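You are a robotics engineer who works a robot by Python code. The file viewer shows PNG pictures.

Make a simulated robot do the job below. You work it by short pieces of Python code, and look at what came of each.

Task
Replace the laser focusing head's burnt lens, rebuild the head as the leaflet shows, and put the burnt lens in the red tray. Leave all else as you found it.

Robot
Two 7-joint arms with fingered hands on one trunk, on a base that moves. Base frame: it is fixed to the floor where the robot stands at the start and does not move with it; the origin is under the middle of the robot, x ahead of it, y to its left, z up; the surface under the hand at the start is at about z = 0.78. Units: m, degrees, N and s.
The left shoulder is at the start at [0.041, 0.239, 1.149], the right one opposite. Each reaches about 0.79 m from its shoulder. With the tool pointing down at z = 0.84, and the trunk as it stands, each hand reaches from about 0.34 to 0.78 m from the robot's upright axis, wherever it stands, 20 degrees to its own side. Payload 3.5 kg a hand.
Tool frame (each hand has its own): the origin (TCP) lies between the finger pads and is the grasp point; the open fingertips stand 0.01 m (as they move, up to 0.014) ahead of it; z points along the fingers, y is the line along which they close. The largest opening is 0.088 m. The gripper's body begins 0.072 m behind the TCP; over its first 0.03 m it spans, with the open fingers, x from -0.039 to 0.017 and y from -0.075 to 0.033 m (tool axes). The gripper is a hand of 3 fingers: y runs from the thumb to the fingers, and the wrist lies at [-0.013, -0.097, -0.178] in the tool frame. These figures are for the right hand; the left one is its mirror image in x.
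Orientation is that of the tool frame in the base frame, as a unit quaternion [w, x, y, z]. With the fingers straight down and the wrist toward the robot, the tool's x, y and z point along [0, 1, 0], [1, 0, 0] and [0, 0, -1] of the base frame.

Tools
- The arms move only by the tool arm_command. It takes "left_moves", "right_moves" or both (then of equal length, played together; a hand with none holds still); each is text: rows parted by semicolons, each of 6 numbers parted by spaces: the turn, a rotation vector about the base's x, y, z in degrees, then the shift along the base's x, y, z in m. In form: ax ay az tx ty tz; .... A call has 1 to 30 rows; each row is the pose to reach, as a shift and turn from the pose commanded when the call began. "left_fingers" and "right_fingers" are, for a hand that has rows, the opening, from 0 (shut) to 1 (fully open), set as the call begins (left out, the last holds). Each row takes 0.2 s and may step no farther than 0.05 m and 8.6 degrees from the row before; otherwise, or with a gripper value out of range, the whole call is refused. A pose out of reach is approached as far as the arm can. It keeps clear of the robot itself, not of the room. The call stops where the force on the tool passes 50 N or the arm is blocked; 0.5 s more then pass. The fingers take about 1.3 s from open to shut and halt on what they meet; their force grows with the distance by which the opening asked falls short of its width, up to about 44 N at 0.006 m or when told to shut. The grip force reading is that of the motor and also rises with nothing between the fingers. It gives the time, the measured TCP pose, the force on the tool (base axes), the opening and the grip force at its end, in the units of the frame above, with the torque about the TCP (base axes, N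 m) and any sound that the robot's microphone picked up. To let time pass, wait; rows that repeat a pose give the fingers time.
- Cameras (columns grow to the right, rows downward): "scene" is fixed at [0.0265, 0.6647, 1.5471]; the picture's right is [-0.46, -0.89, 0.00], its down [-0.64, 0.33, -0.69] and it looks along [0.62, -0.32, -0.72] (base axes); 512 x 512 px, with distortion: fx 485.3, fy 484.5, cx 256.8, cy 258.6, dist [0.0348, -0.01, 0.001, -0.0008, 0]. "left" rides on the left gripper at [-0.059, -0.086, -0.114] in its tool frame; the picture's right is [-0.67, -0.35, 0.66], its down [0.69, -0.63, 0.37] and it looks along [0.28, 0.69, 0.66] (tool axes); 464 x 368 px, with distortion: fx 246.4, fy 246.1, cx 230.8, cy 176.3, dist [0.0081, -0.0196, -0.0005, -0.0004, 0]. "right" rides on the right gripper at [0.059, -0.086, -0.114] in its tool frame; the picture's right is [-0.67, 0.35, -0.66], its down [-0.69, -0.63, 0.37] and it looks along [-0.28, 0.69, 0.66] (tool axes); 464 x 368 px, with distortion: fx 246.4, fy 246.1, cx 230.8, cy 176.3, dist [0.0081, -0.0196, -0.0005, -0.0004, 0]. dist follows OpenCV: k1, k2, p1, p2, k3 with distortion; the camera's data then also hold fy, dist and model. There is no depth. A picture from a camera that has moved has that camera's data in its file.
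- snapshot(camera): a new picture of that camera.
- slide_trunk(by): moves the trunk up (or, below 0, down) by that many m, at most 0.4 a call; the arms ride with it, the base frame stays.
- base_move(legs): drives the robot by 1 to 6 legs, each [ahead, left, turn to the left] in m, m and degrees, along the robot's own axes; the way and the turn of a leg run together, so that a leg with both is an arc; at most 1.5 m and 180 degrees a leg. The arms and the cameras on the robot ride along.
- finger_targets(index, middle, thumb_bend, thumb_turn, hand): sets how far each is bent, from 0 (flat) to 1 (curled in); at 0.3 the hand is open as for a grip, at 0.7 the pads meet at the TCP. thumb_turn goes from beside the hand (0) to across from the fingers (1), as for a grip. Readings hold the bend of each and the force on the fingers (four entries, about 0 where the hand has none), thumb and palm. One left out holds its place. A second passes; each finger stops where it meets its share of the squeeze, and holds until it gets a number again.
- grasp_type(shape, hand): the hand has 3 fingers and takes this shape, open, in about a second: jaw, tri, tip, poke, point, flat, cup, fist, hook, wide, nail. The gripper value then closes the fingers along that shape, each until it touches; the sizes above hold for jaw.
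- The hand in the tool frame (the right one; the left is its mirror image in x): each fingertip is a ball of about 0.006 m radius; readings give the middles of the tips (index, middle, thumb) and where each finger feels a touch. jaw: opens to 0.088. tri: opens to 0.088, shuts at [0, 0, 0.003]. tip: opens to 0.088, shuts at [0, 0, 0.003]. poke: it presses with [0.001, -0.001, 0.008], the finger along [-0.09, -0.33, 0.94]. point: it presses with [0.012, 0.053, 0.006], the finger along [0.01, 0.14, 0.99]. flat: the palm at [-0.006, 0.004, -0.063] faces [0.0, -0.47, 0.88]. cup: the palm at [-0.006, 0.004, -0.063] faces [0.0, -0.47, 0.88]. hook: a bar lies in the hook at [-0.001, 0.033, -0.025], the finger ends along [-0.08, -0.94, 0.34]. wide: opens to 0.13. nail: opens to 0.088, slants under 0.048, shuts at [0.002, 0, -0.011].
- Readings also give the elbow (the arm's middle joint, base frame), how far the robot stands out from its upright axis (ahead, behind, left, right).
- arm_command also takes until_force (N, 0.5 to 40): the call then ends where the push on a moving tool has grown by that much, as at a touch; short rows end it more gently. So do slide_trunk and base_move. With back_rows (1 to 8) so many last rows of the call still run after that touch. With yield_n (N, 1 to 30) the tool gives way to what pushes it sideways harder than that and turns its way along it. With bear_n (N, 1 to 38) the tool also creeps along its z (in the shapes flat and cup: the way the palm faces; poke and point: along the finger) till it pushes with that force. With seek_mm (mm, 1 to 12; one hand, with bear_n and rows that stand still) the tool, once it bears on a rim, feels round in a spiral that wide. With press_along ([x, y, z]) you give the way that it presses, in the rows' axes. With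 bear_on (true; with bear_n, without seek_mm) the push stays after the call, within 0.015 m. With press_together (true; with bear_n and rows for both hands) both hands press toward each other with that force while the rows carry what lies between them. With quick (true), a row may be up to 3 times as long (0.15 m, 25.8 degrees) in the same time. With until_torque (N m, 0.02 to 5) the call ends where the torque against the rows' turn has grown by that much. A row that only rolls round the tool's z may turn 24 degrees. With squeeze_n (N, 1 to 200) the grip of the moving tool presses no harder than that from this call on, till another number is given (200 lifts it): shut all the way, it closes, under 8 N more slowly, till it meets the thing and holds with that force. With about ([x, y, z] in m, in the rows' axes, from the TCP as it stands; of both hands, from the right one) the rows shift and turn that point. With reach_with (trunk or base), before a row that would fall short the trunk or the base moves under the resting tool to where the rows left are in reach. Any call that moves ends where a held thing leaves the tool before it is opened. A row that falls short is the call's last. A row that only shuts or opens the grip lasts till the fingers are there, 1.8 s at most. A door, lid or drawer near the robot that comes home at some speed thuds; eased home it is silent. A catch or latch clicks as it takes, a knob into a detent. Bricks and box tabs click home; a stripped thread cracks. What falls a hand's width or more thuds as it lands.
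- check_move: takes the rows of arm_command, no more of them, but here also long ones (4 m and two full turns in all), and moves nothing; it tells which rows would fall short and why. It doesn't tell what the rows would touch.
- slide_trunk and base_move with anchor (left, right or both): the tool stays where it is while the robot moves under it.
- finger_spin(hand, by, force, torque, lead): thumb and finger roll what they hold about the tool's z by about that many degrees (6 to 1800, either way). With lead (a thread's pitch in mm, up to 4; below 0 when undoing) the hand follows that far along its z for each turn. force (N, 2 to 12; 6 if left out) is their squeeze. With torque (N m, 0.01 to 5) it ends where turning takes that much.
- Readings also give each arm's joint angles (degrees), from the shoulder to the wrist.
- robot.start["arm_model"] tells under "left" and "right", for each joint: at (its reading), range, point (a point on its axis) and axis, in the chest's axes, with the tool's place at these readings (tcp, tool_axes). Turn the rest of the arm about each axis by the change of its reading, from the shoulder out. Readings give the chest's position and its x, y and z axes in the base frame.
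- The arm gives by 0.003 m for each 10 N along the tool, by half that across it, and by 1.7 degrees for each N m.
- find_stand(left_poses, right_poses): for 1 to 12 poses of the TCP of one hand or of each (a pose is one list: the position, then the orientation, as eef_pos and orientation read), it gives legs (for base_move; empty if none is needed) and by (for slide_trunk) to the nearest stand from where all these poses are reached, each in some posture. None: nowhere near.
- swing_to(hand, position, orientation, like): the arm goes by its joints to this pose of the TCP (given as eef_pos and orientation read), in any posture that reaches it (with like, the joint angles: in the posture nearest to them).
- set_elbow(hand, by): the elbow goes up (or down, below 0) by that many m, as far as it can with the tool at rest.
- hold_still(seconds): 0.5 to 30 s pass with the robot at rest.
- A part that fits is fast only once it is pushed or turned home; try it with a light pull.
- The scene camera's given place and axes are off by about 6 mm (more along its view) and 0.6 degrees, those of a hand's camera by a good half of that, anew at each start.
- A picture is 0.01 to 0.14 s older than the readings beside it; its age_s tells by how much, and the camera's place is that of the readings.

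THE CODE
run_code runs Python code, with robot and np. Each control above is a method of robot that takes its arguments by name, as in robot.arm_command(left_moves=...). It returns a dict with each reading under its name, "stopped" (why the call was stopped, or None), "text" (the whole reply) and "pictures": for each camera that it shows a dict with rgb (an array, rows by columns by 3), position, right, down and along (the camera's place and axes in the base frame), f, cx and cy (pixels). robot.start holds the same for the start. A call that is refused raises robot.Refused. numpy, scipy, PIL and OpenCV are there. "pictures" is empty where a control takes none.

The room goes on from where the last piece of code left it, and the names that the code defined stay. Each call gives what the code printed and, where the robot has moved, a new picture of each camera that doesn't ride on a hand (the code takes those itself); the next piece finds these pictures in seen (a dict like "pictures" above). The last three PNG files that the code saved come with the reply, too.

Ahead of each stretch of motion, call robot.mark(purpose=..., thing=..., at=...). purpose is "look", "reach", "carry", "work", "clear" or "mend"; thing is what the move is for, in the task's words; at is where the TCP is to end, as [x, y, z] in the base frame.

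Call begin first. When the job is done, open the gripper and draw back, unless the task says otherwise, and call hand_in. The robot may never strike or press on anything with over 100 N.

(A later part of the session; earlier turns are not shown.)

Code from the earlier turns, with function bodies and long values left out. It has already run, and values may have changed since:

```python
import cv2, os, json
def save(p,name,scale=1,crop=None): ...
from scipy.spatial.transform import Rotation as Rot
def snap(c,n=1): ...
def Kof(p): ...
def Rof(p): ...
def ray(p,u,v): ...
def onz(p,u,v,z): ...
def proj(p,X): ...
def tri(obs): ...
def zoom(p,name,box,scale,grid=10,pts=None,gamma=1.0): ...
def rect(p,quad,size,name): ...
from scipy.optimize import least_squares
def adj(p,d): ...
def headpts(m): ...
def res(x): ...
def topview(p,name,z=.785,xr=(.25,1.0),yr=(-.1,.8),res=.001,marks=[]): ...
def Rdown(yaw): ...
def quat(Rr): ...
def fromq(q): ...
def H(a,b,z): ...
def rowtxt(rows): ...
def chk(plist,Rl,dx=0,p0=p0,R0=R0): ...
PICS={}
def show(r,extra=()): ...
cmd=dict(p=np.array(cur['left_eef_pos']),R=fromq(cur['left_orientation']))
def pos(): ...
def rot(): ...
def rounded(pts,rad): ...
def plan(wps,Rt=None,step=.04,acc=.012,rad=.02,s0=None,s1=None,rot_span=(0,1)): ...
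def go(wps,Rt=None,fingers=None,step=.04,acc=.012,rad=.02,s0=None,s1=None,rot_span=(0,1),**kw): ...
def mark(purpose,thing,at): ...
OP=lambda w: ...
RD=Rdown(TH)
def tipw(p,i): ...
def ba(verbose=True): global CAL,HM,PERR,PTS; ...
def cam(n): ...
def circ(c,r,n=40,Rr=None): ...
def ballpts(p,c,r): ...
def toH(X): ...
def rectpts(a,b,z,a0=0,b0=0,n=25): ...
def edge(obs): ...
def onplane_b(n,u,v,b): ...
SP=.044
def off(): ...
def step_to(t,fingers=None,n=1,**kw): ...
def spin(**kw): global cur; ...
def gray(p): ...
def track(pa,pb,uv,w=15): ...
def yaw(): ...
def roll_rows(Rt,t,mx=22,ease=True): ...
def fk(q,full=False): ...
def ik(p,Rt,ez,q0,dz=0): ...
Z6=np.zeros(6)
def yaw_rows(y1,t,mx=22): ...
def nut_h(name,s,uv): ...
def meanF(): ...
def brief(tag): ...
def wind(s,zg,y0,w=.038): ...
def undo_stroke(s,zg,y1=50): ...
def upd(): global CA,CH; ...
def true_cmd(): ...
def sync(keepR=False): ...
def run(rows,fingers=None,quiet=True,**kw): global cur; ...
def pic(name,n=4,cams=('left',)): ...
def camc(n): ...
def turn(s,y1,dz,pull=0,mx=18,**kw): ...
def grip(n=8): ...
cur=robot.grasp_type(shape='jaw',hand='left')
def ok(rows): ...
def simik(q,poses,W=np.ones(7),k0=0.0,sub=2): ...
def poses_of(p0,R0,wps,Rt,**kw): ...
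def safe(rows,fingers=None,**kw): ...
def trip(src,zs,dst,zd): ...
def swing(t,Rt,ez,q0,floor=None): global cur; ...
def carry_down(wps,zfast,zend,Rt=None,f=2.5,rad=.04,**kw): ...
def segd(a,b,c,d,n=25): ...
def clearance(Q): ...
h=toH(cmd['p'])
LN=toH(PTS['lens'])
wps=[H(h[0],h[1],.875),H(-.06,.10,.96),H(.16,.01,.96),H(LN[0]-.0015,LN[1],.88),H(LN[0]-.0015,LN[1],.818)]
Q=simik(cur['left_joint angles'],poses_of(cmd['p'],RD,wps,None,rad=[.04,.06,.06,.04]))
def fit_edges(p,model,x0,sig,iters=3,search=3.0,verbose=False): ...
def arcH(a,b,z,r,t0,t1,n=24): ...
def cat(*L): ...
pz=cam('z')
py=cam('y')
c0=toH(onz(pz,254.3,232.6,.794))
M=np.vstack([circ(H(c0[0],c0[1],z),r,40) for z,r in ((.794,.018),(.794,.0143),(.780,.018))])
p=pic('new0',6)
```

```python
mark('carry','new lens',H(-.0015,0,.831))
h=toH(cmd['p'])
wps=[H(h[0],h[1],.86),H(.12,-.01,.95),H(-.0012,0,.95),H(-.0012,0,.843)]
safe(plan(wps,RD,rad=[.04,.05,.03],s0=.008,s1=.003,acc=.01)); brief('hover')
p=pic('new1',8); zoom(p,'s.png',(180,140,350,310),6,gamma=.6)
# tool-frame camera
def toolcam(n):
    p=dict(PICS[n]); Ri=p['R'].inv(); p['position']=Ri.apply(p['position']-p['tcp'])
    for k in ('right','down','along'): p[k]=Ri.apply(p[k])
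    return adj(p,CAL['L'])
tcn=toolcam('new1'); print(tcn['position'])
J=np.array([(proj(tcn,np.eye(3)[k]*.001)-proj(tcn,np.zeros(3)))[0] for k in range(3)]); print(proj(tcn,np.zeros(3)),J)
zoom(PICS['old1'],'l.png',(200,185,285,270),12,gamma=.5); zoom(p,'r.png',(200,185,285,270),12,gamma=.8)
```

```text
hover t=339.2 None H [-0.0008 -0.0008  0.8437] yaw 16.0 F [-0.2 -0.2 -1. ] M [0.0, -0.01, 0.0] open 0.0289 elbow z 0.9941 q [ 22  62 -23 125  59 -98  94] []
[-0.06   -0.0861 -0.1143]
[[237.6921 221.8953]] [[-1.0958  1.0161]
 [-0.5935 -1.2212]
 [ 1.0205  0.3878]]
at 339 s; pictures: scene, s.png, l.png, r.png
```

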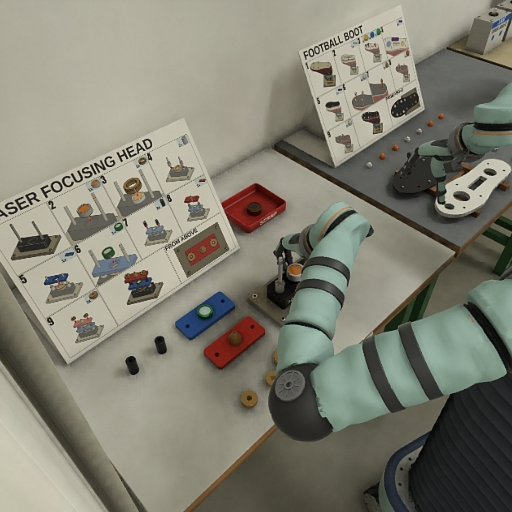

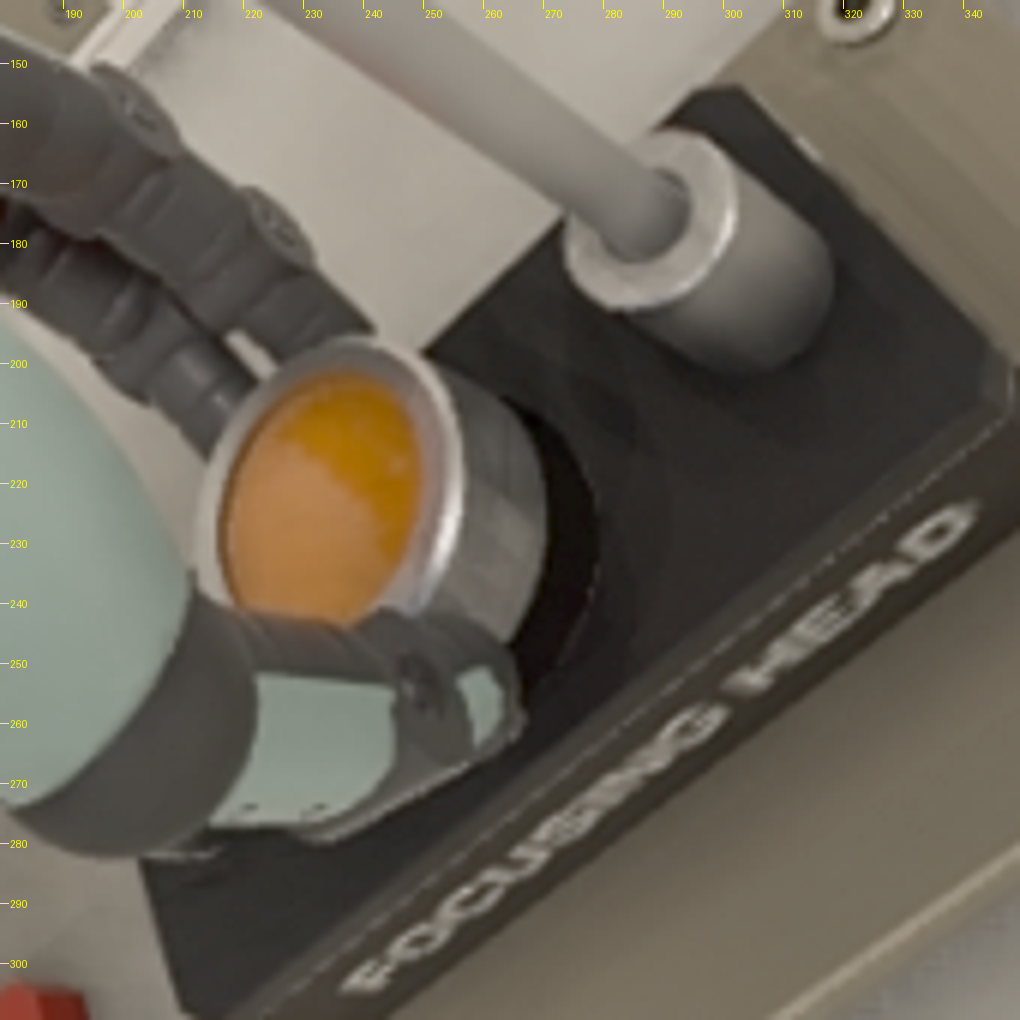

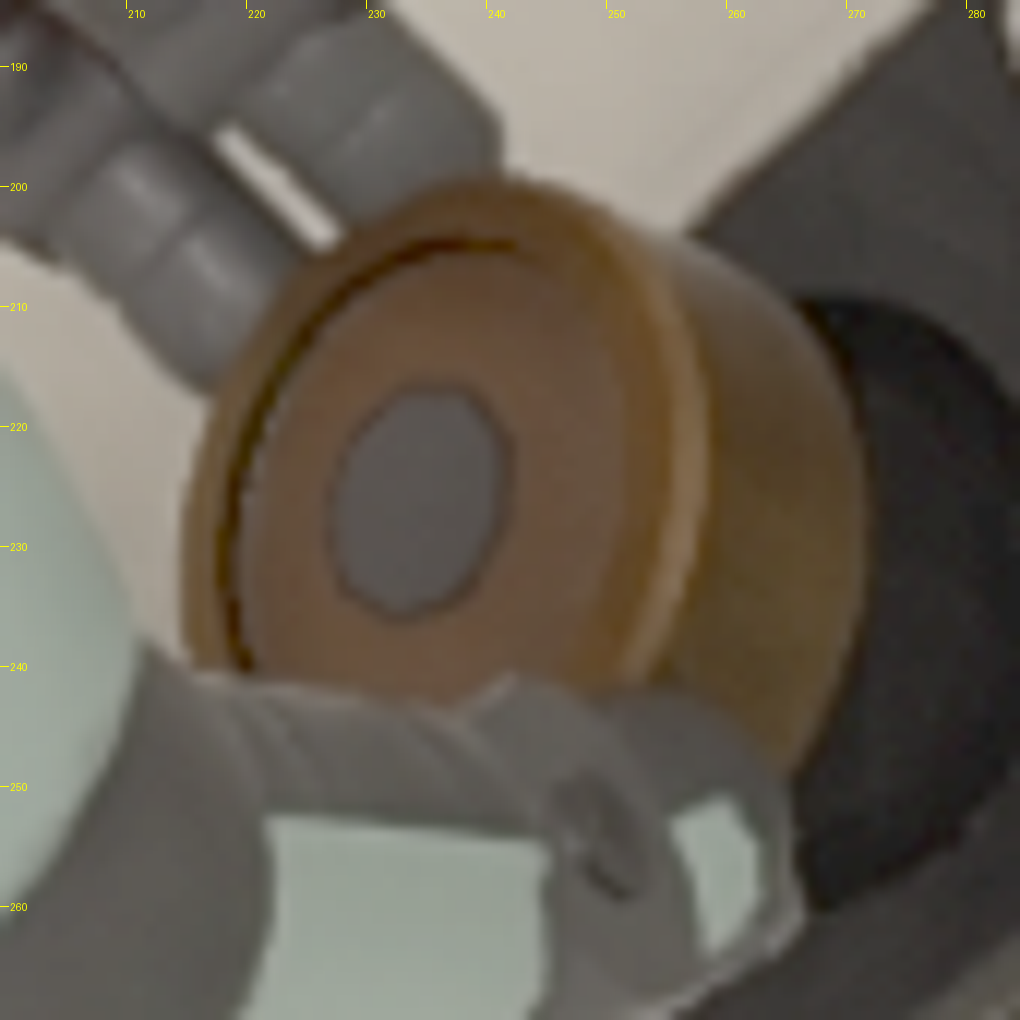

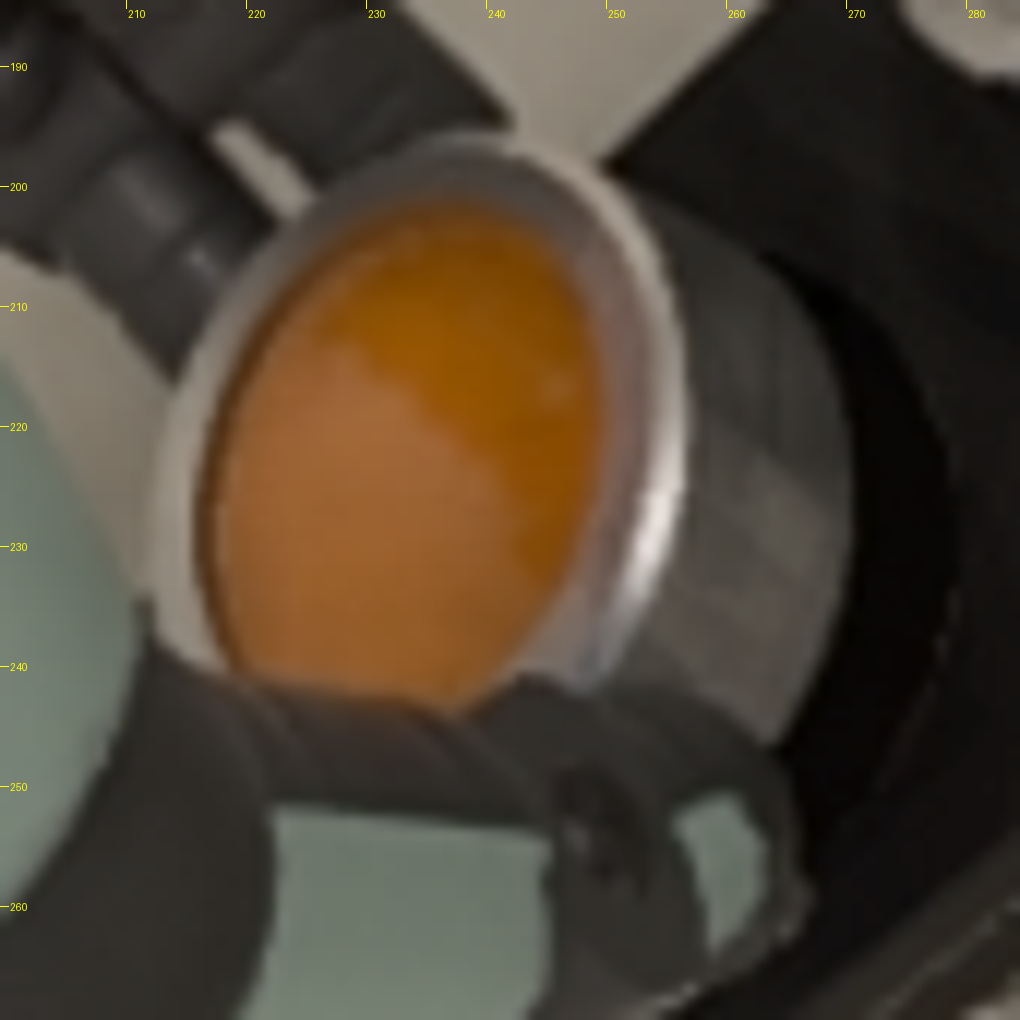

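```python
from scipy.ndimage import map_coordinates,gaussian_filter
E1=H(1,0,0)-H(0,0,0); E2=H(0,1,0)-H(0,0,0); EZ=np.array([0,0,1.])
# static patches: centre (head frame), normal, half size in px
PATCH=[((-.0739,.039,.7956),EZ,7),((-.0739,-.039,.7956),EZ,7),((.0739,-.039,.7956),EZ,7),((.0739,.039,.7956),EZ,7),
       ((-.035,-.025,.809),E2,9),((-.018,-.025,.809),E2,9),((0.002,-.025,.809),E2,8),((.02,-.025,.809),E2,8),((-.058,-.023,.797),E2,7),((-.083,.048,.794),EZ,7),
       ((-.044,0,.903),E2,9),((.044,0,.903),E2,9),((-.002,.165,.786),EZ,8),((-.049,.19,.79),E2,9),((.052,-.025,.797),E2,7)]
def rays(p,uv):
    x=cv2.undistortPoints(np.array(uv,float).reshape(-1,1,2),Kof(p),np.array(p['dist'],float))[:,0]
    return np.c_[x,np.ones(len(x))]@Rof(p)
def locate(refname,curname,extra=(),verbose=False,pref=None):
    pr=cam(refname) if pref is None else pref; pc0=cam(curname)
    gr=gaussian_filter(gray(pr)**.6,.5); gc=gaussian_filter(gray(pc0)**.6,.5); obs=[]
    for (c,n,w) in list(PATCH)+list(extra):
        X=H(*c); 
        if min((X-q['position'])@q['along'] for q in (pr,pc0))<.03: continue
        u=proj(pr,X)[0]; u2=proj(pc0,X)[0]
        if not all(w+4<q[0]<460-w and w+4<q[1]<364-w for q in (u,u2)): continue
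        g=np.mgrid[-w:w+1,-w:w+1].reshape(2,-1).T+u
        d=rays(pr,g); t=((X-pr['position'])@n)/(d@n); Y=pr['position']+d*t[:,None]
        T=map_coordinates(gr,[g[:,1],g[:,0]],order=3); T=(T-T.mean())/T.std(); g2=proj(pc0,Y)
        def ncc(s):
            V=map_coordinates(gc,[g2[:,1]+s[1],g2[:,0]+s[0]],order=1); return (T*(V-V.mean())).mean()/V.std()
        best=max(((ncc((a,b)),a,b) for a in range(-5,6) for b in range(-5,6)))
        for stp in (.4,.12,.04): best=max(((ncc((best[1]+a*stp,best[2]+b*stp)),best[1]+a*stp,best[2]+b*stp) for a in range(-2,3) for b in range(-2,3)))
        if best[0]>.86 and max(abs(best[1]),abs(best[2]))<5.5: obs.append((X,u2+best[1:],c,best[0]))
    def moved(x):
        q=dict(pc0); dR=Rot.from_rotvec(x[3:]); tcp=pc0['tcp']
        q['position']=tcp+x[:3]+dR.apply(pc0['position']-tcp)
        for k in ('right','down','along'): q[k]=dR.apply(pc0[k])
        return q
    def r(x): return np.r_[(proj(moved(x),[o[0] for o in obs])-[o[1] for o in obs]).ravel()/.25,x[:3]/.0012,x[3:]/.003]
    f=least_squares(r,np.zeros(6),loss='soft_l1',x_scale=.001)
    sd=np.sqrt(np.diag(np.linalg.inv(f.jac.T@f.jac)))
    if verbose:
        for o,e in zip(obs,f.fun[:2*len(obs)].reshape(-1,2)*.25): print('   ',o[2],round(o[3],2),e.round(2))
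    tcp=toH(pc0['tcp']+f.x[:3]); print('locate',curname,'vs',refname,'n',len(obs),'tcp',tcp,'read',toH(pc0['tcp']),'rot',np.degrees(f.x[3:]).round(2),'sd mm',(sd[:3]*1e3).round(2))
    return tcp,moved(f.x)
for n in ('old1','new1','ring0','ring1','y'): locate('old0',n,verbose=(n=='new1'))
def arcT(c,r,t0,t1,n=24):
    t=np.radians(np.linspace(t0,t1,n)); f=lambda t: np.array(c)+np.c_[r*np.cos(t),r*np.sin(t),0*t]; return f(t),f(t+.01)
def lensmodel(x,bottom=True):
    L_=[arcT(x[:3],.0174,10,100),arcT(x[:3],.0146,10,150)]
    if bottom: L_.append(arcT(x[:3]+[0,0,x[3]],.018,150,235))
    return cat(*L_)
for n,fn,x0 in (('old1','s.png',[.0018,-.0008,-.0003,.0145]),('new1','l.png',[.001,0,-.0025,.0145]),('old0','r.png',[.0012,-.0002,-.0005,.0107])):
    tc_=toolcam(n); x,t,e=fit_edges(tc_,lensmodel,x0,np.array([.003,.003,.003,.003]),search=2); print(n,x,e)
    zoom(tc_,fn,(200,185,285,270),12,gamma=.6,pts=proj(tc_,lensmodel(x)[0]))
```

```text
locate old1 vs old0 n 11 tcp [-0.0016 -0.001   0.8561] read [-0.0013 -0.0011  0.8558] rot [ 0.02  0.06 -0.1 ] sd mm [0.1  0.13 0.19]
    (-0.0739, 0.039, 0.7956) 0.99 [ 0.   -0.29]
    (-0.0739, -0.039, 0.7956) 0.99 [ 0.17 -0.14]
    (0.0739, -0.039, 0.7956) 0.98 [-0.11  0.13]
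    (-0.035, -0.025, 0.809) 0.99 [-0.17 -0.07]
    (-0.018, -0.025, 0.809) 0.99 [-0.21 -0.01]
    (0.002, -0.025, 0.809) 0.98 [-0.25  0.09]
    (0.02, -0.025, 0.809) 0.98 [-0.17  0.05]
    (-0.058, -0.023, 0.797) 1.0 [ 0.16 -0.35]
    (-0.083, 0.048, 0.794) 1.0 [-0.05 -0.01]
    (-0.044, 0, 0.903) 0.91 [0.68 0.4 ]
    (-0.049, 0.19, 0.79) 1.0 [0.19 0.02]
    (0.052, -0.025, 0.797) 1.0 [ 0.04 -0.01]
locate new1 vs old0 n 12 tcp [-0.0024  0.0008  0.843 ] read [-0.0008 -0.0008  0.8437] rot [ 0.13 -0.1  -0.06] sd mm [0.09 0.11 0.17]
locate ring0 vs old0 n 14 tcp [-0.002  -0.0005  0.8329] read [-0.0018 -0.0014  0.8323] rot [-0.19  0.02 -0.07] sd mm [0.08 0.11 0.13]
locate ring1 vs old0 n 11 tcp [-0.0024  0.0009  0.8573] read [-0.0028  0.      0.8585] rot [0.05 0.05 0.  ] sd mm [0.1  0.14 0.19]
locate y vs old0 n 10 tcp [-0.0036  0.0007  0.8503] read [-0.0028 -0.0002  0.8511] rot [ 0.04  0.06 -0.02] sd mm [0.1  0.13 0.19]
old1 [ 0.0023 -0.0007 -0.0002  0.014 ] 0.24798165756036306
new1 [ 0.0017 -0.0014 -0.0039  0.0142] 0.3287698875136509
old0 [ 0.001  -0.0008 -0.0006  0.0102] 0.4762120434900801
at 339 s; pictures: s.png, l.png, r.png
```

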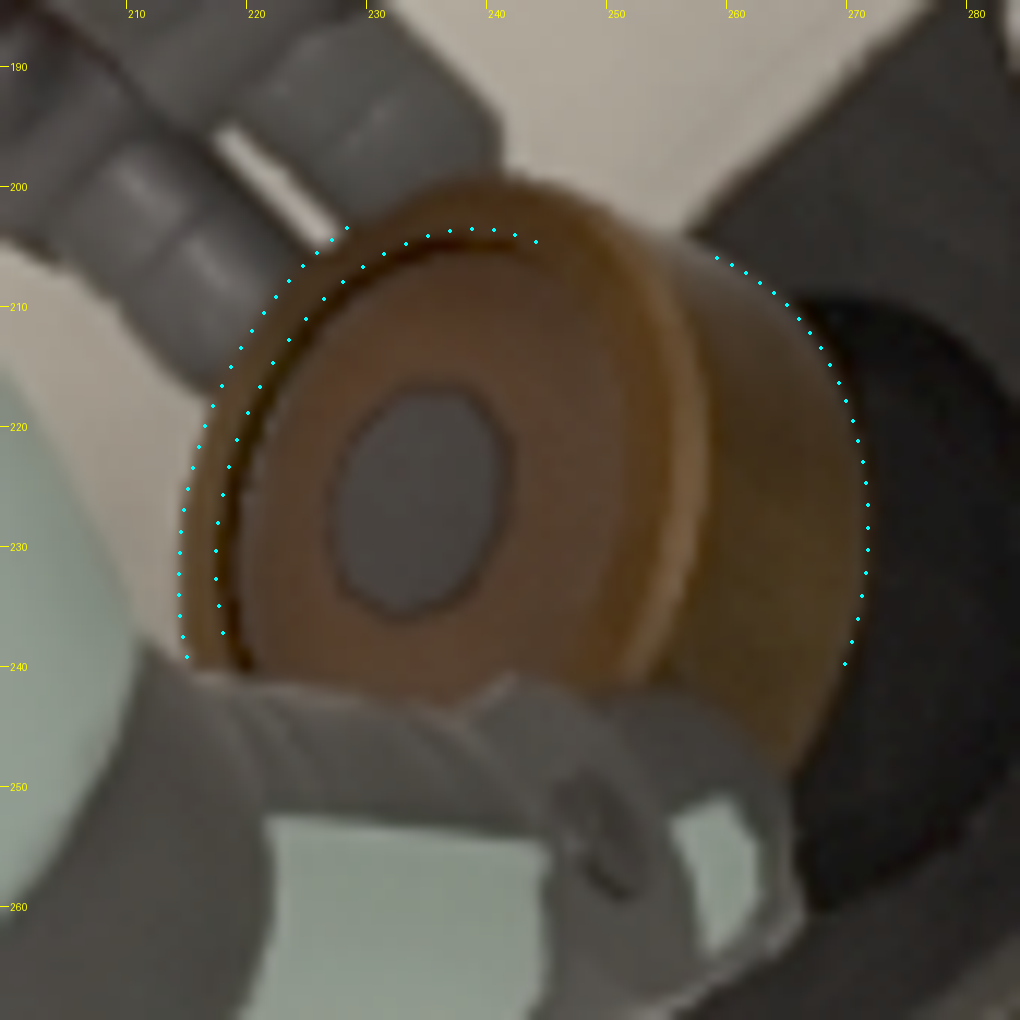

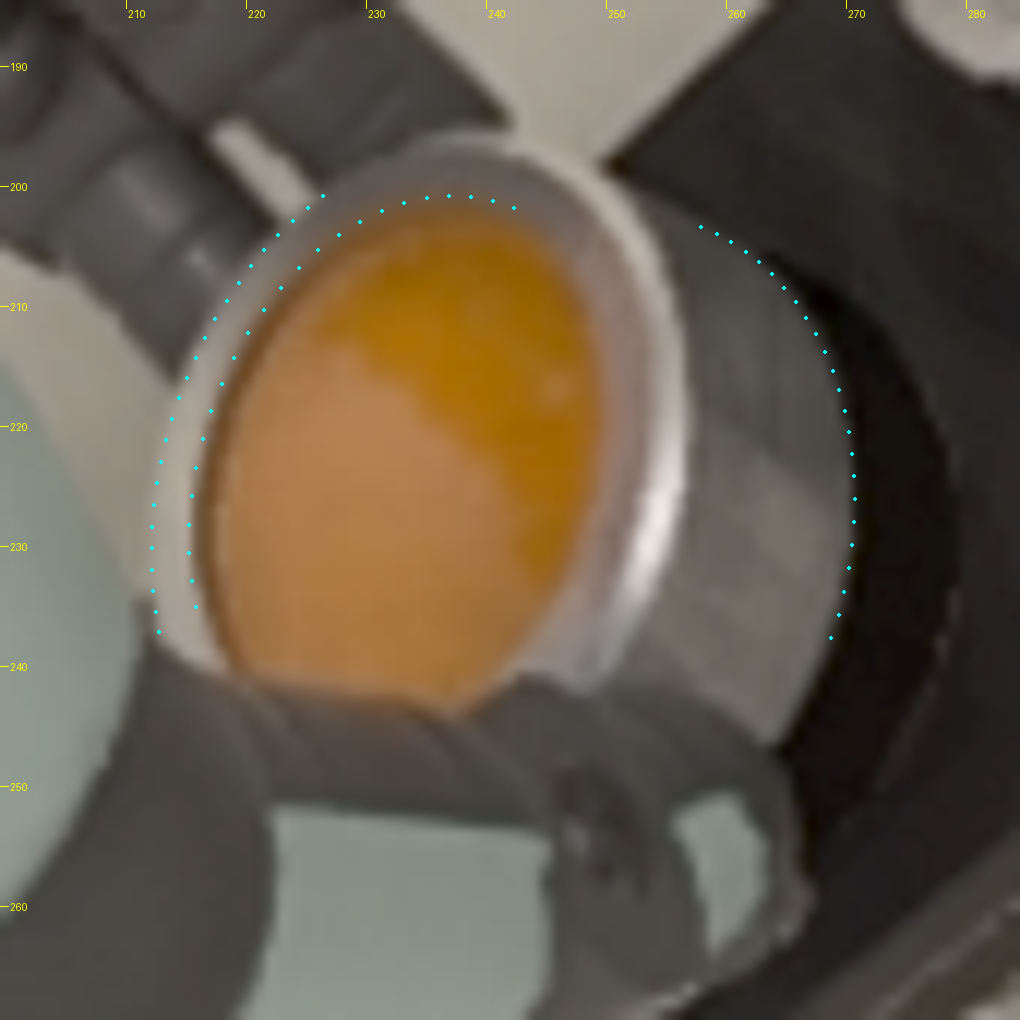

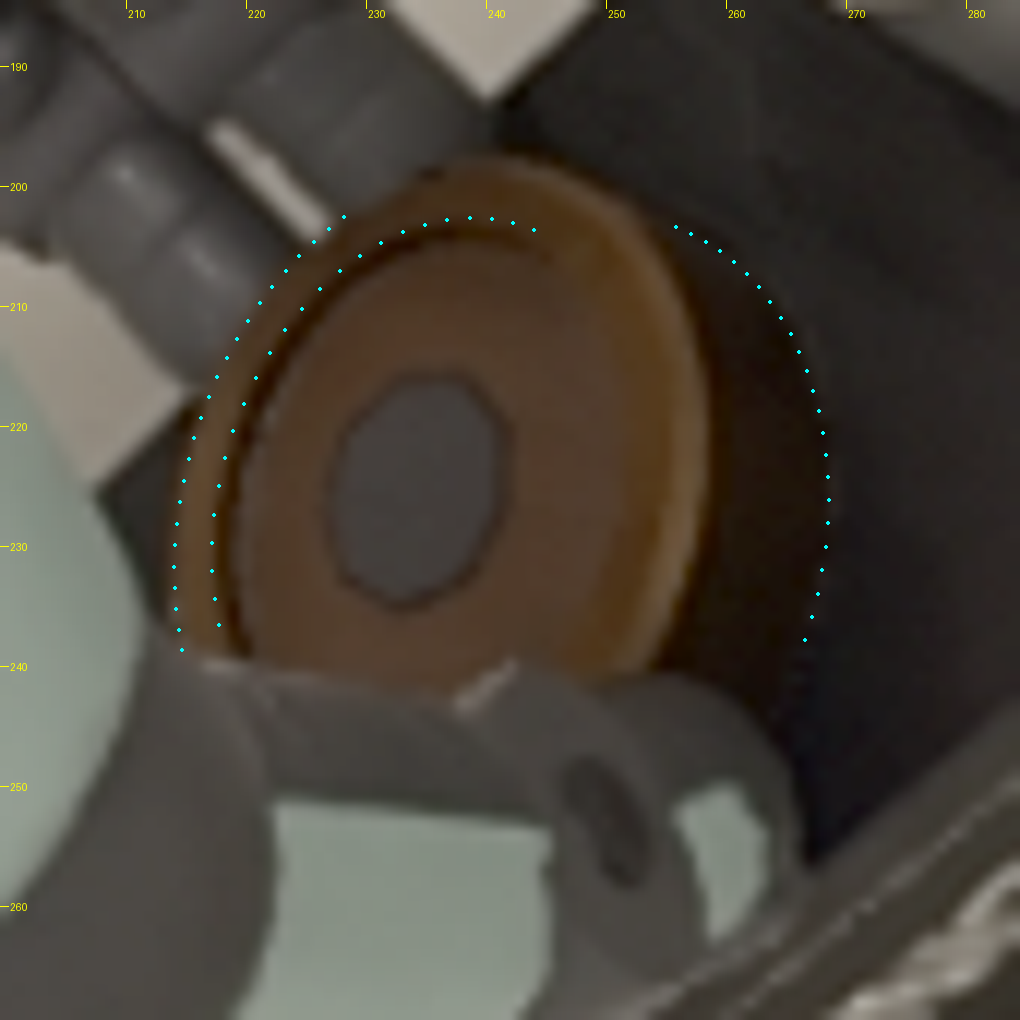

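```python
t=H(-.0003,.0003,0)
safe(plan([np.r_[t[:2],.839],np.r_[t[:2],.826]],step=.003,acc=.003,s1=.003,rad=.002),until_force=4); brief('down'); print(toH(cmd['p']),cur['left_finger forces'])
p=pic('new2',8); tcp,_=locate('old0','new2')
zoom(p,'s.png',(180,140,350,310),6,gamma=.55)
```

```text
down t=340.9 stopped in row 6 (left hand): the force on the tool changed by as much as was asked; the commanded pose now lies on the row's line, as far along as the tool got H [ 0.0001 -0.0001  0.8315] yaw 16.0 F [ 0.7 -1.3  1.3] M [-0.03, -0.04, -0.01] open 0.0285 elbow z 0.99 q [ 20  61 -24 124  56 -96  93] []
[-0.0002  0.0002  0.8319] [7.5, 3.3, 0.1, 0.0, 9.0, 0.1]
locate new2 vs old0 n 15 tcp [-0.0001  0.      0.8316] read [ 0.0001 -0.0001  0.8315] rot [ 0.02  0.07 -0.05] sd mm [0.08 0.07 0.11]
at 341 s; pictures: scene, s.png
```

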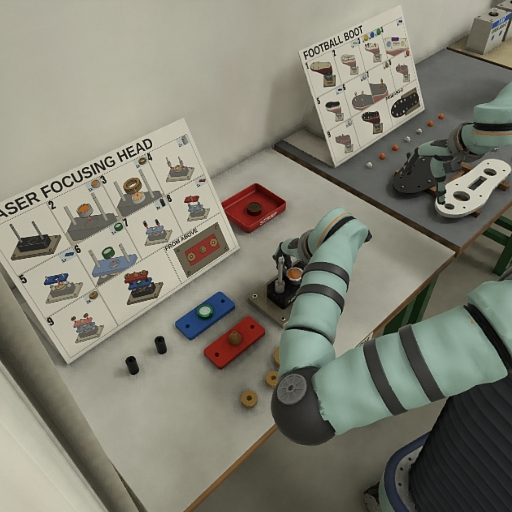

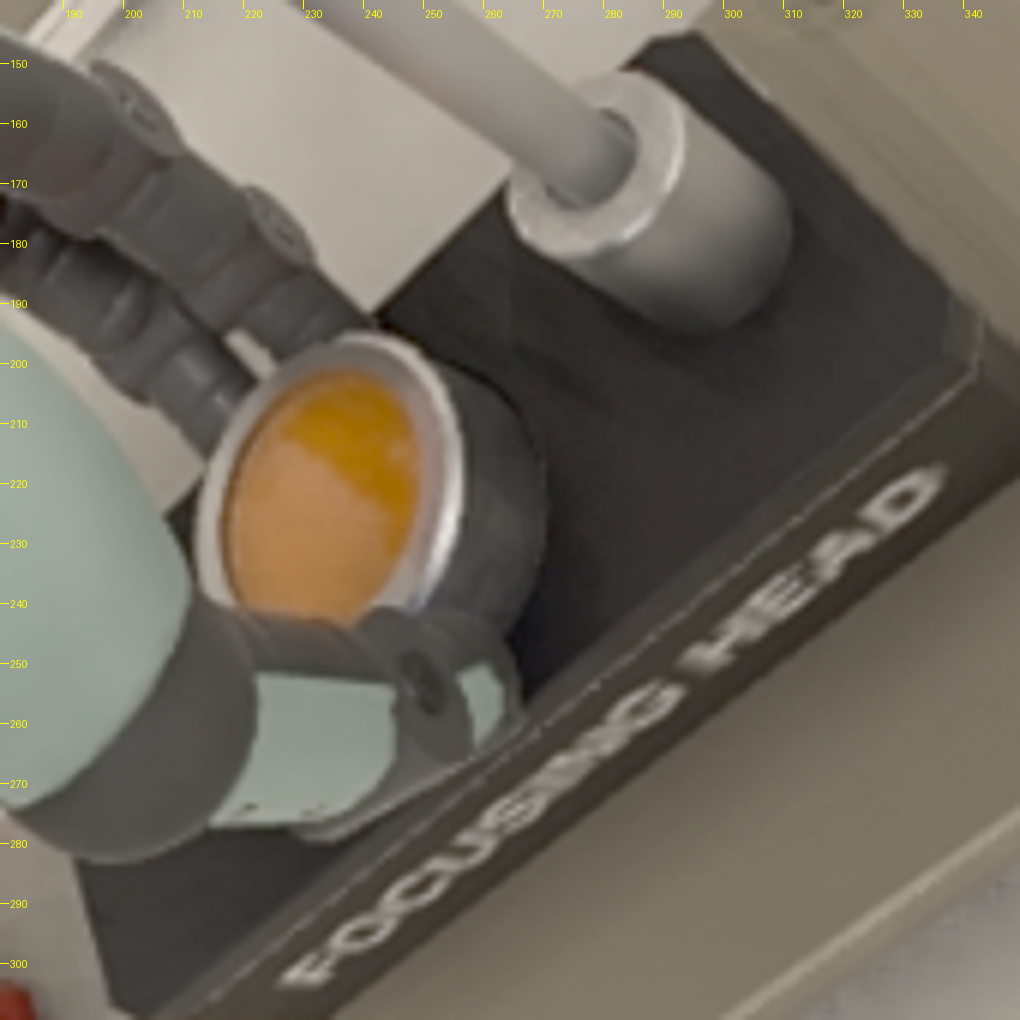

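```python
d=E1*(-.0008)+E2*.0006
run([np.r_[0,0,0,d],np.r_[0,0,0,d-EZ*.001],np.r_[0,0,0,d-EZ*.002],np.r_[0,0,0,d-EZ*.003],np.r_[0,0,0,d-EZ*.004]],until_force=7); brief('press'); print(toH(cmd['p']),cur['left_finger forces'],cur['left_fingertips'])
print([l for l in cur['text'].split('\n') if 'touch' in l or 'sound' in l])
p=pic('new3',8); tcp,_=locate('old0','new3')
zoom(p,'s.png',(200,185,285,270),12,gamma=.5)
```

```text
press t=342.6 stopped in row 5 (left hand): the force on the tool changed by as much as was asked; the commanded pose now lies on the row's line, as far along as the tool got H [-0.0009  0.0019  0.8314] yaw 16.0 F [ 1.2 -0.2  0.5] M [-0.01, -0.07, 0.02] open 0.0287 elbow z 0.9879 q [ 21  61 -24 123  56 -96  93] []
[-0.0012  0.001   0.8309] [7.2, 3.3, 0.0, 0.0, 9.4, 0.0] [[-0.0056, 0.0193, 0.0033], [0.0093, 0.0192, 0.002], [-0.0007, -0.0232, 0.0019]]
['left_touch: [[-0.0044, 0.017, 0.0039], [0.0075, 0.0156, 0.0031], [-0.0001, -0.0188, 0.0023]]']
locate new3 vs old0 n 15 tcp [-0.0019  0.0018  0.8301] read [-0.0009  0.0019  0.8314] rot [-0.16  0.11  0.  ] sd mm [0.08 0.09 0.15]
at 343 s; pictures: scene, s.png
```

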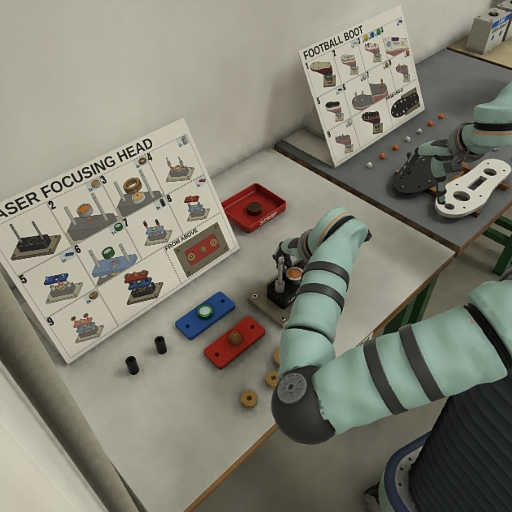

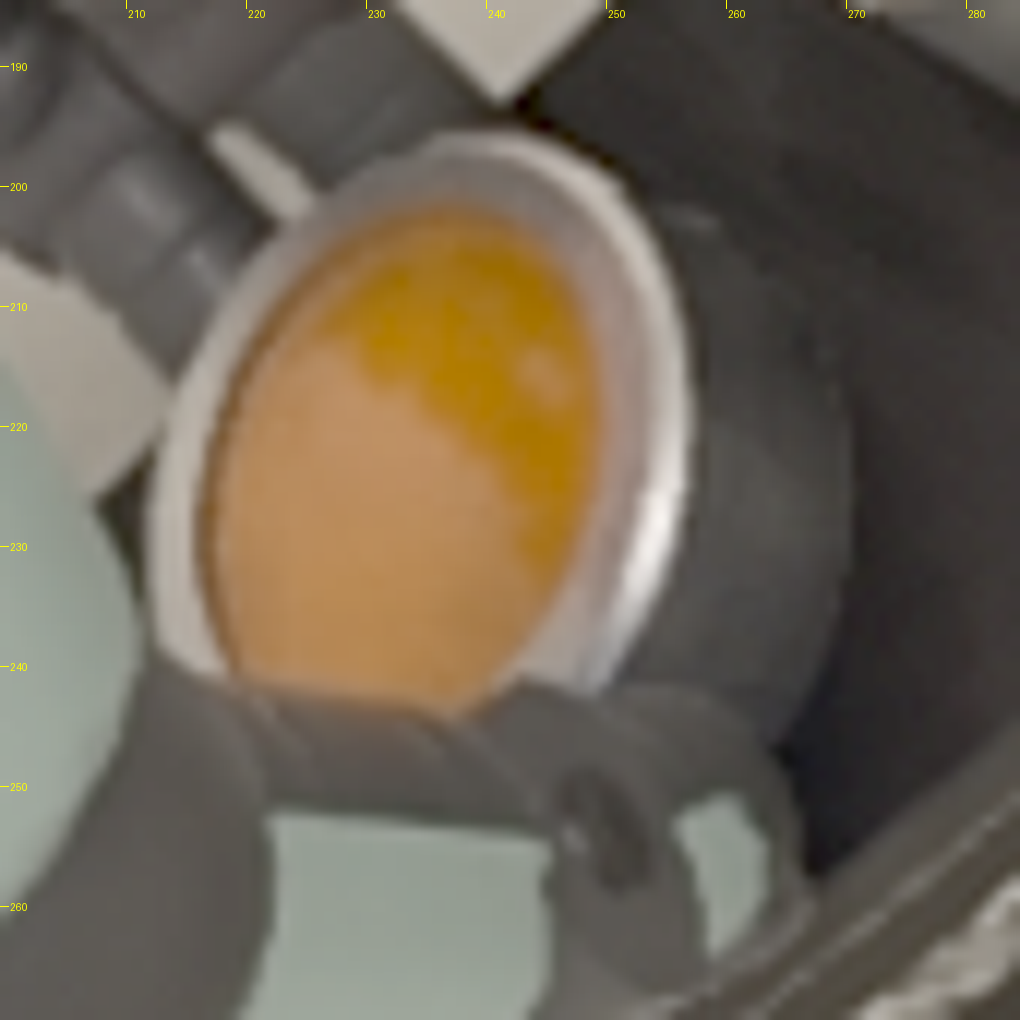

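```python
CAMS={'old0':cam('old0')}; TC={}
for n in ('old1','new1','new2','new3','y','x'): TC[n],CAMS[n]=locate('old0',n)
def arcW(c,r,t0,t1,n=24): return arcH(c[0],c[1],c[2],r,t0,t1,n)
def viz(p,fn,box,sc,X,lo=0,hi=110):
    q=dict(p); q['rgb']=np.clip((p['rgb'].astype(float)-lo)/(hi-lo)*255,0,255).astype(np.uint8); zoom(q,fn,box,sc,gamma=.8,pts=None if X is None else proj(p,X))
X=np.vstack([circ(H(0,0,.82),.0187,48),circ(H(-SP,0,.82),.0092,24),circ(H(-SP,0,.844),.0092,24),rectpts(.058,.025,.82)])
viz(CAMS['old1'],'s.png',(235,150,355,280),8,X); viz(CAMS['new1'],'l.png',(235,150,355,280),8,X); viz(CAMS['new3'],'r.png',(235,140,355,270),8,X)
```

```text
locate old1 vs old0 n 11 tcp [-0.0016 -0.001   0.8561] read [-0.0013 -0.0011  0.8558] rot [ 0.02  0.06 -0.1 ] sd mm [0.1  0.13 0.19]
locate new1 vs old0 n 12 tcp [-0.0024  0.0008  0.843 ] read [-0.0008 -0.0008  0.8437] rot [ 0.13 -0.1  -0.06] sd mm [0.09 0.11 0.17]
locate new2 vs old0 n 15 tcp [-0.0001  0.      0.8316] read [ 0.0001 -0.0001  0.8315] rot [ 0.02  0.07 -0.05] sd mm [0.08 0.07 0.11]
locate new3 vs old0 n 15 tcp [-0.0019  0.0018  0.8301] read [-0.0009  0.0019  0.8314] rot [-0.16  0.11  0.  ] sd mm [0.08 0.09 0.15]
locate y vs old0 n 10 tcp [-0.0036  0.0007  0.8503] read [-0.0028 -0.0002  0.8511] rot [ 0.04  0.06 -0.02] sd mm [0.1  0.13 0.19]
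locate x vs old0 n 11 tcp [-0.0019  0.0019  0.8581] read [-0.0009  0.0011  0.8579] rot [-0.23  0.18 -0.02] sd mm [0.14 0.19 0.24]
at 343 s; pictures: s.png, l.png, r.png
```

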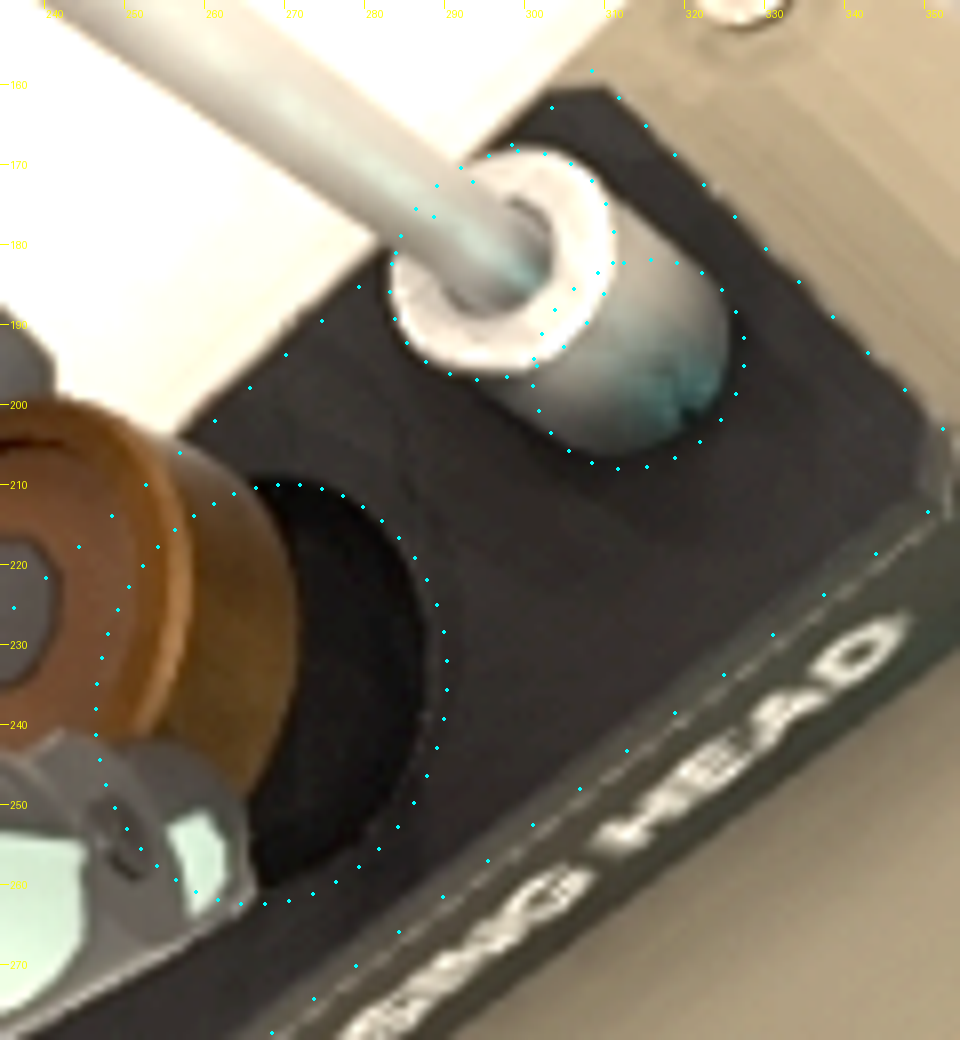

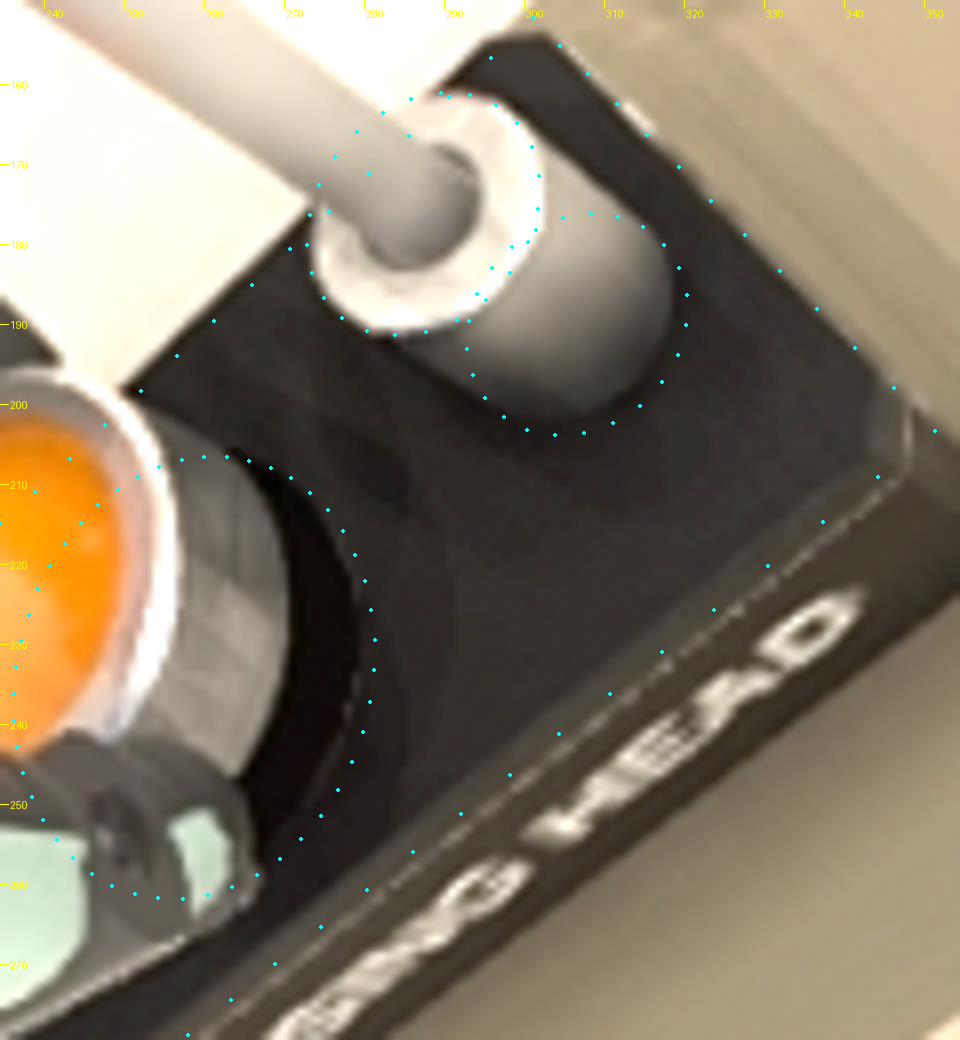

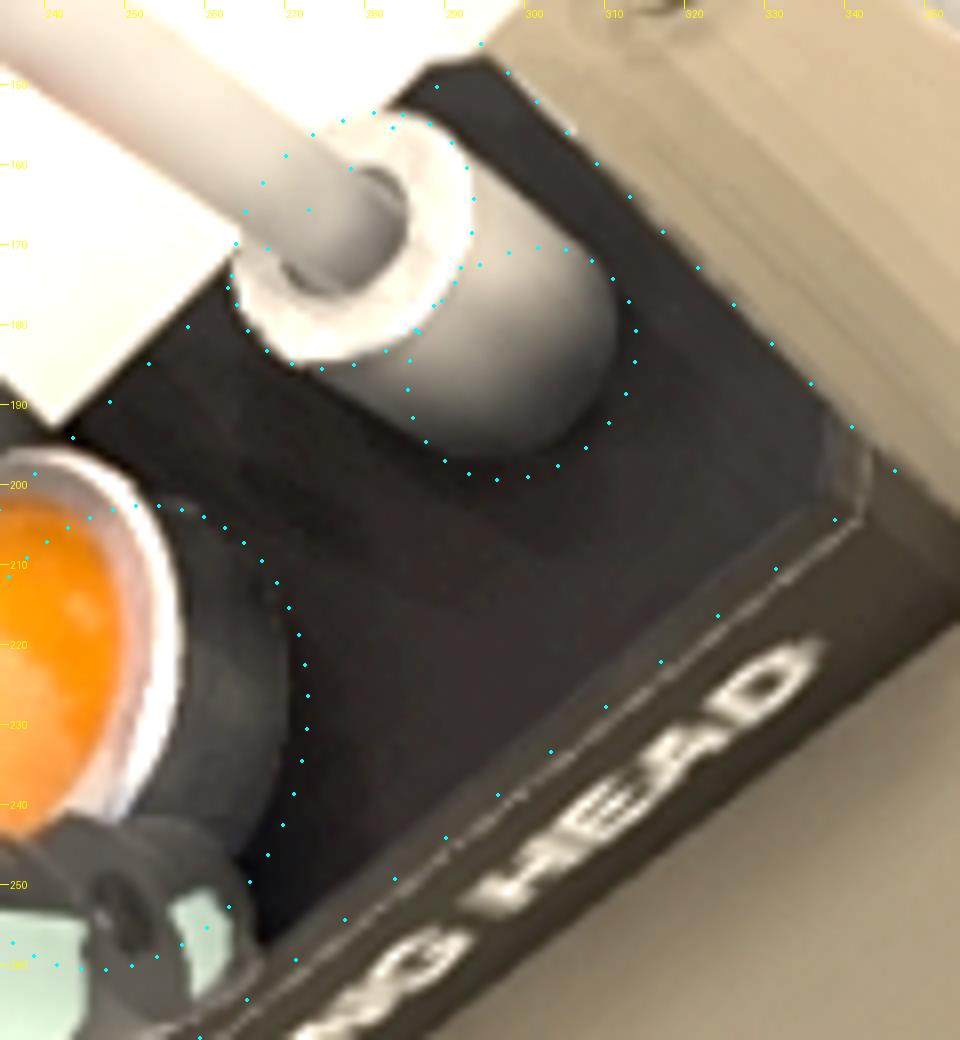

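```python
names=[n for n,p in PICS.items() if 'R' in p and not n.endswith('right')]
mp=np.array([PICS[n]['R'].inv().apply(PICS[n]['position']-PICS[n]['tcp']) for n in names])
mR=Rot.from_matrix([PICS[n]['R'].inv().as_matrix()@Rof(PICS[n]).T for n in names])
MP=np.median(mp,0); MR=mR.mean(); print(MP)
for n,m_,r_ in zip(names,mp,mR):
    if n[:3] in ('old','new','rin','blu','red','spA','spB') or n in 'xyz': print(n,((m_-MP)*1000).round(1),(MR.inv()*r_).as_rotvec(degrees=True).round(2))
print(robot.snapshot(camera='left')['text'])
```

```text
Traceback (most recent call last):
  File "code72", line 3, in <module>
    mp=np.array([PICS[n]['R'].inv().apply(PICS[n]['position']-PICS[n]['tcp']) for n in names])
                 ^^^^^^^^^^^^^^^^
AttributeError: 'NoneType' object has no attribute 'inv'
at 343 s; pictures: none, as the robot has not moved
```

```python
names=[n for n,p in PICS.items() if p.get('R') is not None and not n.endswith('right')]
mp=np.array([PICS[n]['R'].inv().apply(PICS[n]['position']-PICS[n]['tcp']) for n in names])
mR=Rot.from_matrix([PICS[n]['R'].inv().as_matrix()@Rof(PICS[n]).T for n in names])
MP=np.median(mp,0); MR=mR.mean(); print(MP)
for n,m_,r_ in zip(names,mp,mR):
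    if n[:3] in ('old','new','rin','blu','red','spA','spB') or n in 'xyz': print(n,((m_-MP)*1000).round(1),(MR.inv()*r_).as_rotvec(degrees=True).round(2),(PICS[n]['R']*RD.inv()).as_rotvec(degrees=True).round(2))
print(robot.snapshot(camera='left')['text'])
for n in ('old0','new2','new3'): print(n,proj(CAMS[n],[H(-.017,-.007,.8225),H(-SP,0,.844),H(0,0,.833)]).round(1).tolist(),toH(CAMS[n]['position']))
zoom(PICS['old0'],'s.png',(200,140,350,280),7,gamma=.5);zoom(PICS['new3'],'l.png',(200,140,350,280),7,gamma=.5)
```

```text
[-0.0591 -0.0859 -0.1142]
red0 [-0.9  1.   0.8] [-0.06 -0.02 -0.07] [ 0.07  0.09 -0.06]
red1 [-0.1 -0.3  0.3] [-0.02  0.   -0.02] [ 0.07  0.09 -0.06]
red2 [-0.3 -1.4  0.8] [ 0.05 -0.12 -0.06] [-0.02  0.16 -0.15]
spA0 [0.4 0.6 0.2] [-0.01  0.03  0.01] [-0.23 -0.11  0.26]
spA1 [0.5 0.3 0. ] [ 0.02 -0.11  0.04] [-0.32 -0.05 -0.15]
spA2 [ 1.2 -1.4 -1. ] [ 0.13 -0.08  0.01] [-0.25  0.05 -0.15]
spB0 [-0.3 -0.3  0.5] [-0.01  0.06 -0.11] [0.16 0.02 0.01]
spB1 [-0.2  0.7 -0.5] [0.06 0.1  0.07] [0.16 0.02 0.01]
spB2 [-1.   1.4 -1. ] [-0.1   0.16 -0.07] [0.16 0.02 0.01]
blue0 [ 0.2  0.4 -0.4] [ 0.11  0.04 -0.02] [0.16 0.02 0.01]
blue1 [1.3 0.4 0.2] [-0.06  0.01 -0.09] [0.16 0.02 0.01]
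blue2 [ 0.6  0.3 -0.7] [0.04 0.09 0.04] [0.16 0.02 0.01]
x [ 0.6 -0.  -0.2] [-0.04  0.18  0.  ] [0.16 0.02 0.01]
ring0 [-0.4  1.2  0.1] [ 0.01  0.16 -0.03] [0.16 0.02 0.01]
ring1 [ 0.  -0.3 -1.4] [ 0.05  0.05 -0.01] [0.16 0.02 0.01]
ring2 [ 0.  -1.4 -0. ] [-0.08  0.03 -0.04] [ 0.09 -0.07  0.01]
y [ 1.9 -0.3 -0.8] [ 0.03  0.07 -0.  ] [0.16 0.02 0.01]
old0 [-0.1  0.6  0.4] [0.03 0.08 0.01] [0.16 0.02 0.01]
old1 [ 0.3  0.4 -0.5] [-0.04  0.06 -0.1 ] [0.16 0.02 0.01]
old2 [ 0.2 -1.4  0.2] [-0.08 -0.01 -0.03] [0.16 0.02 0.01]
z [-0.4  0.3 -0.8] [0.   0.07 0.03] [0.16 0.02 0.01]
new0 [-0.6  1.1  0.1] [-0.03  0.06 -0.09] [0.16 0.02 0.01]
new1 [ 1.  -0.  -0.6] [-0.04  0.06 -0.02] [0.16 0.02 0.01]
new2 [ 0.   1.1 -0.5] [-0.05  0.11 -0.02] [ 0.09 -0.07  0.01]
new3 [ 0.8 -0.2 -1.9] [ 0.05 -0.06 -0.06] [0.16 0.02 0.01]
taken
old0 [[268.4, 221.0], [276.2, 169.3], [234.1, 225.7]] [-0.0629 -0.085   0.9457]
new2 [[269.9, 219.1], [278.0, 167.1], [235.4, 223.9]] [-0.0613 -0.085   0.9457]
new3 [[269.9, 221.2], [278.0, 169.3], [235.3, 225.9]] [-0.0621 -0.0841  0.9459]
at 343 s; pictures: s.png, l.png
```

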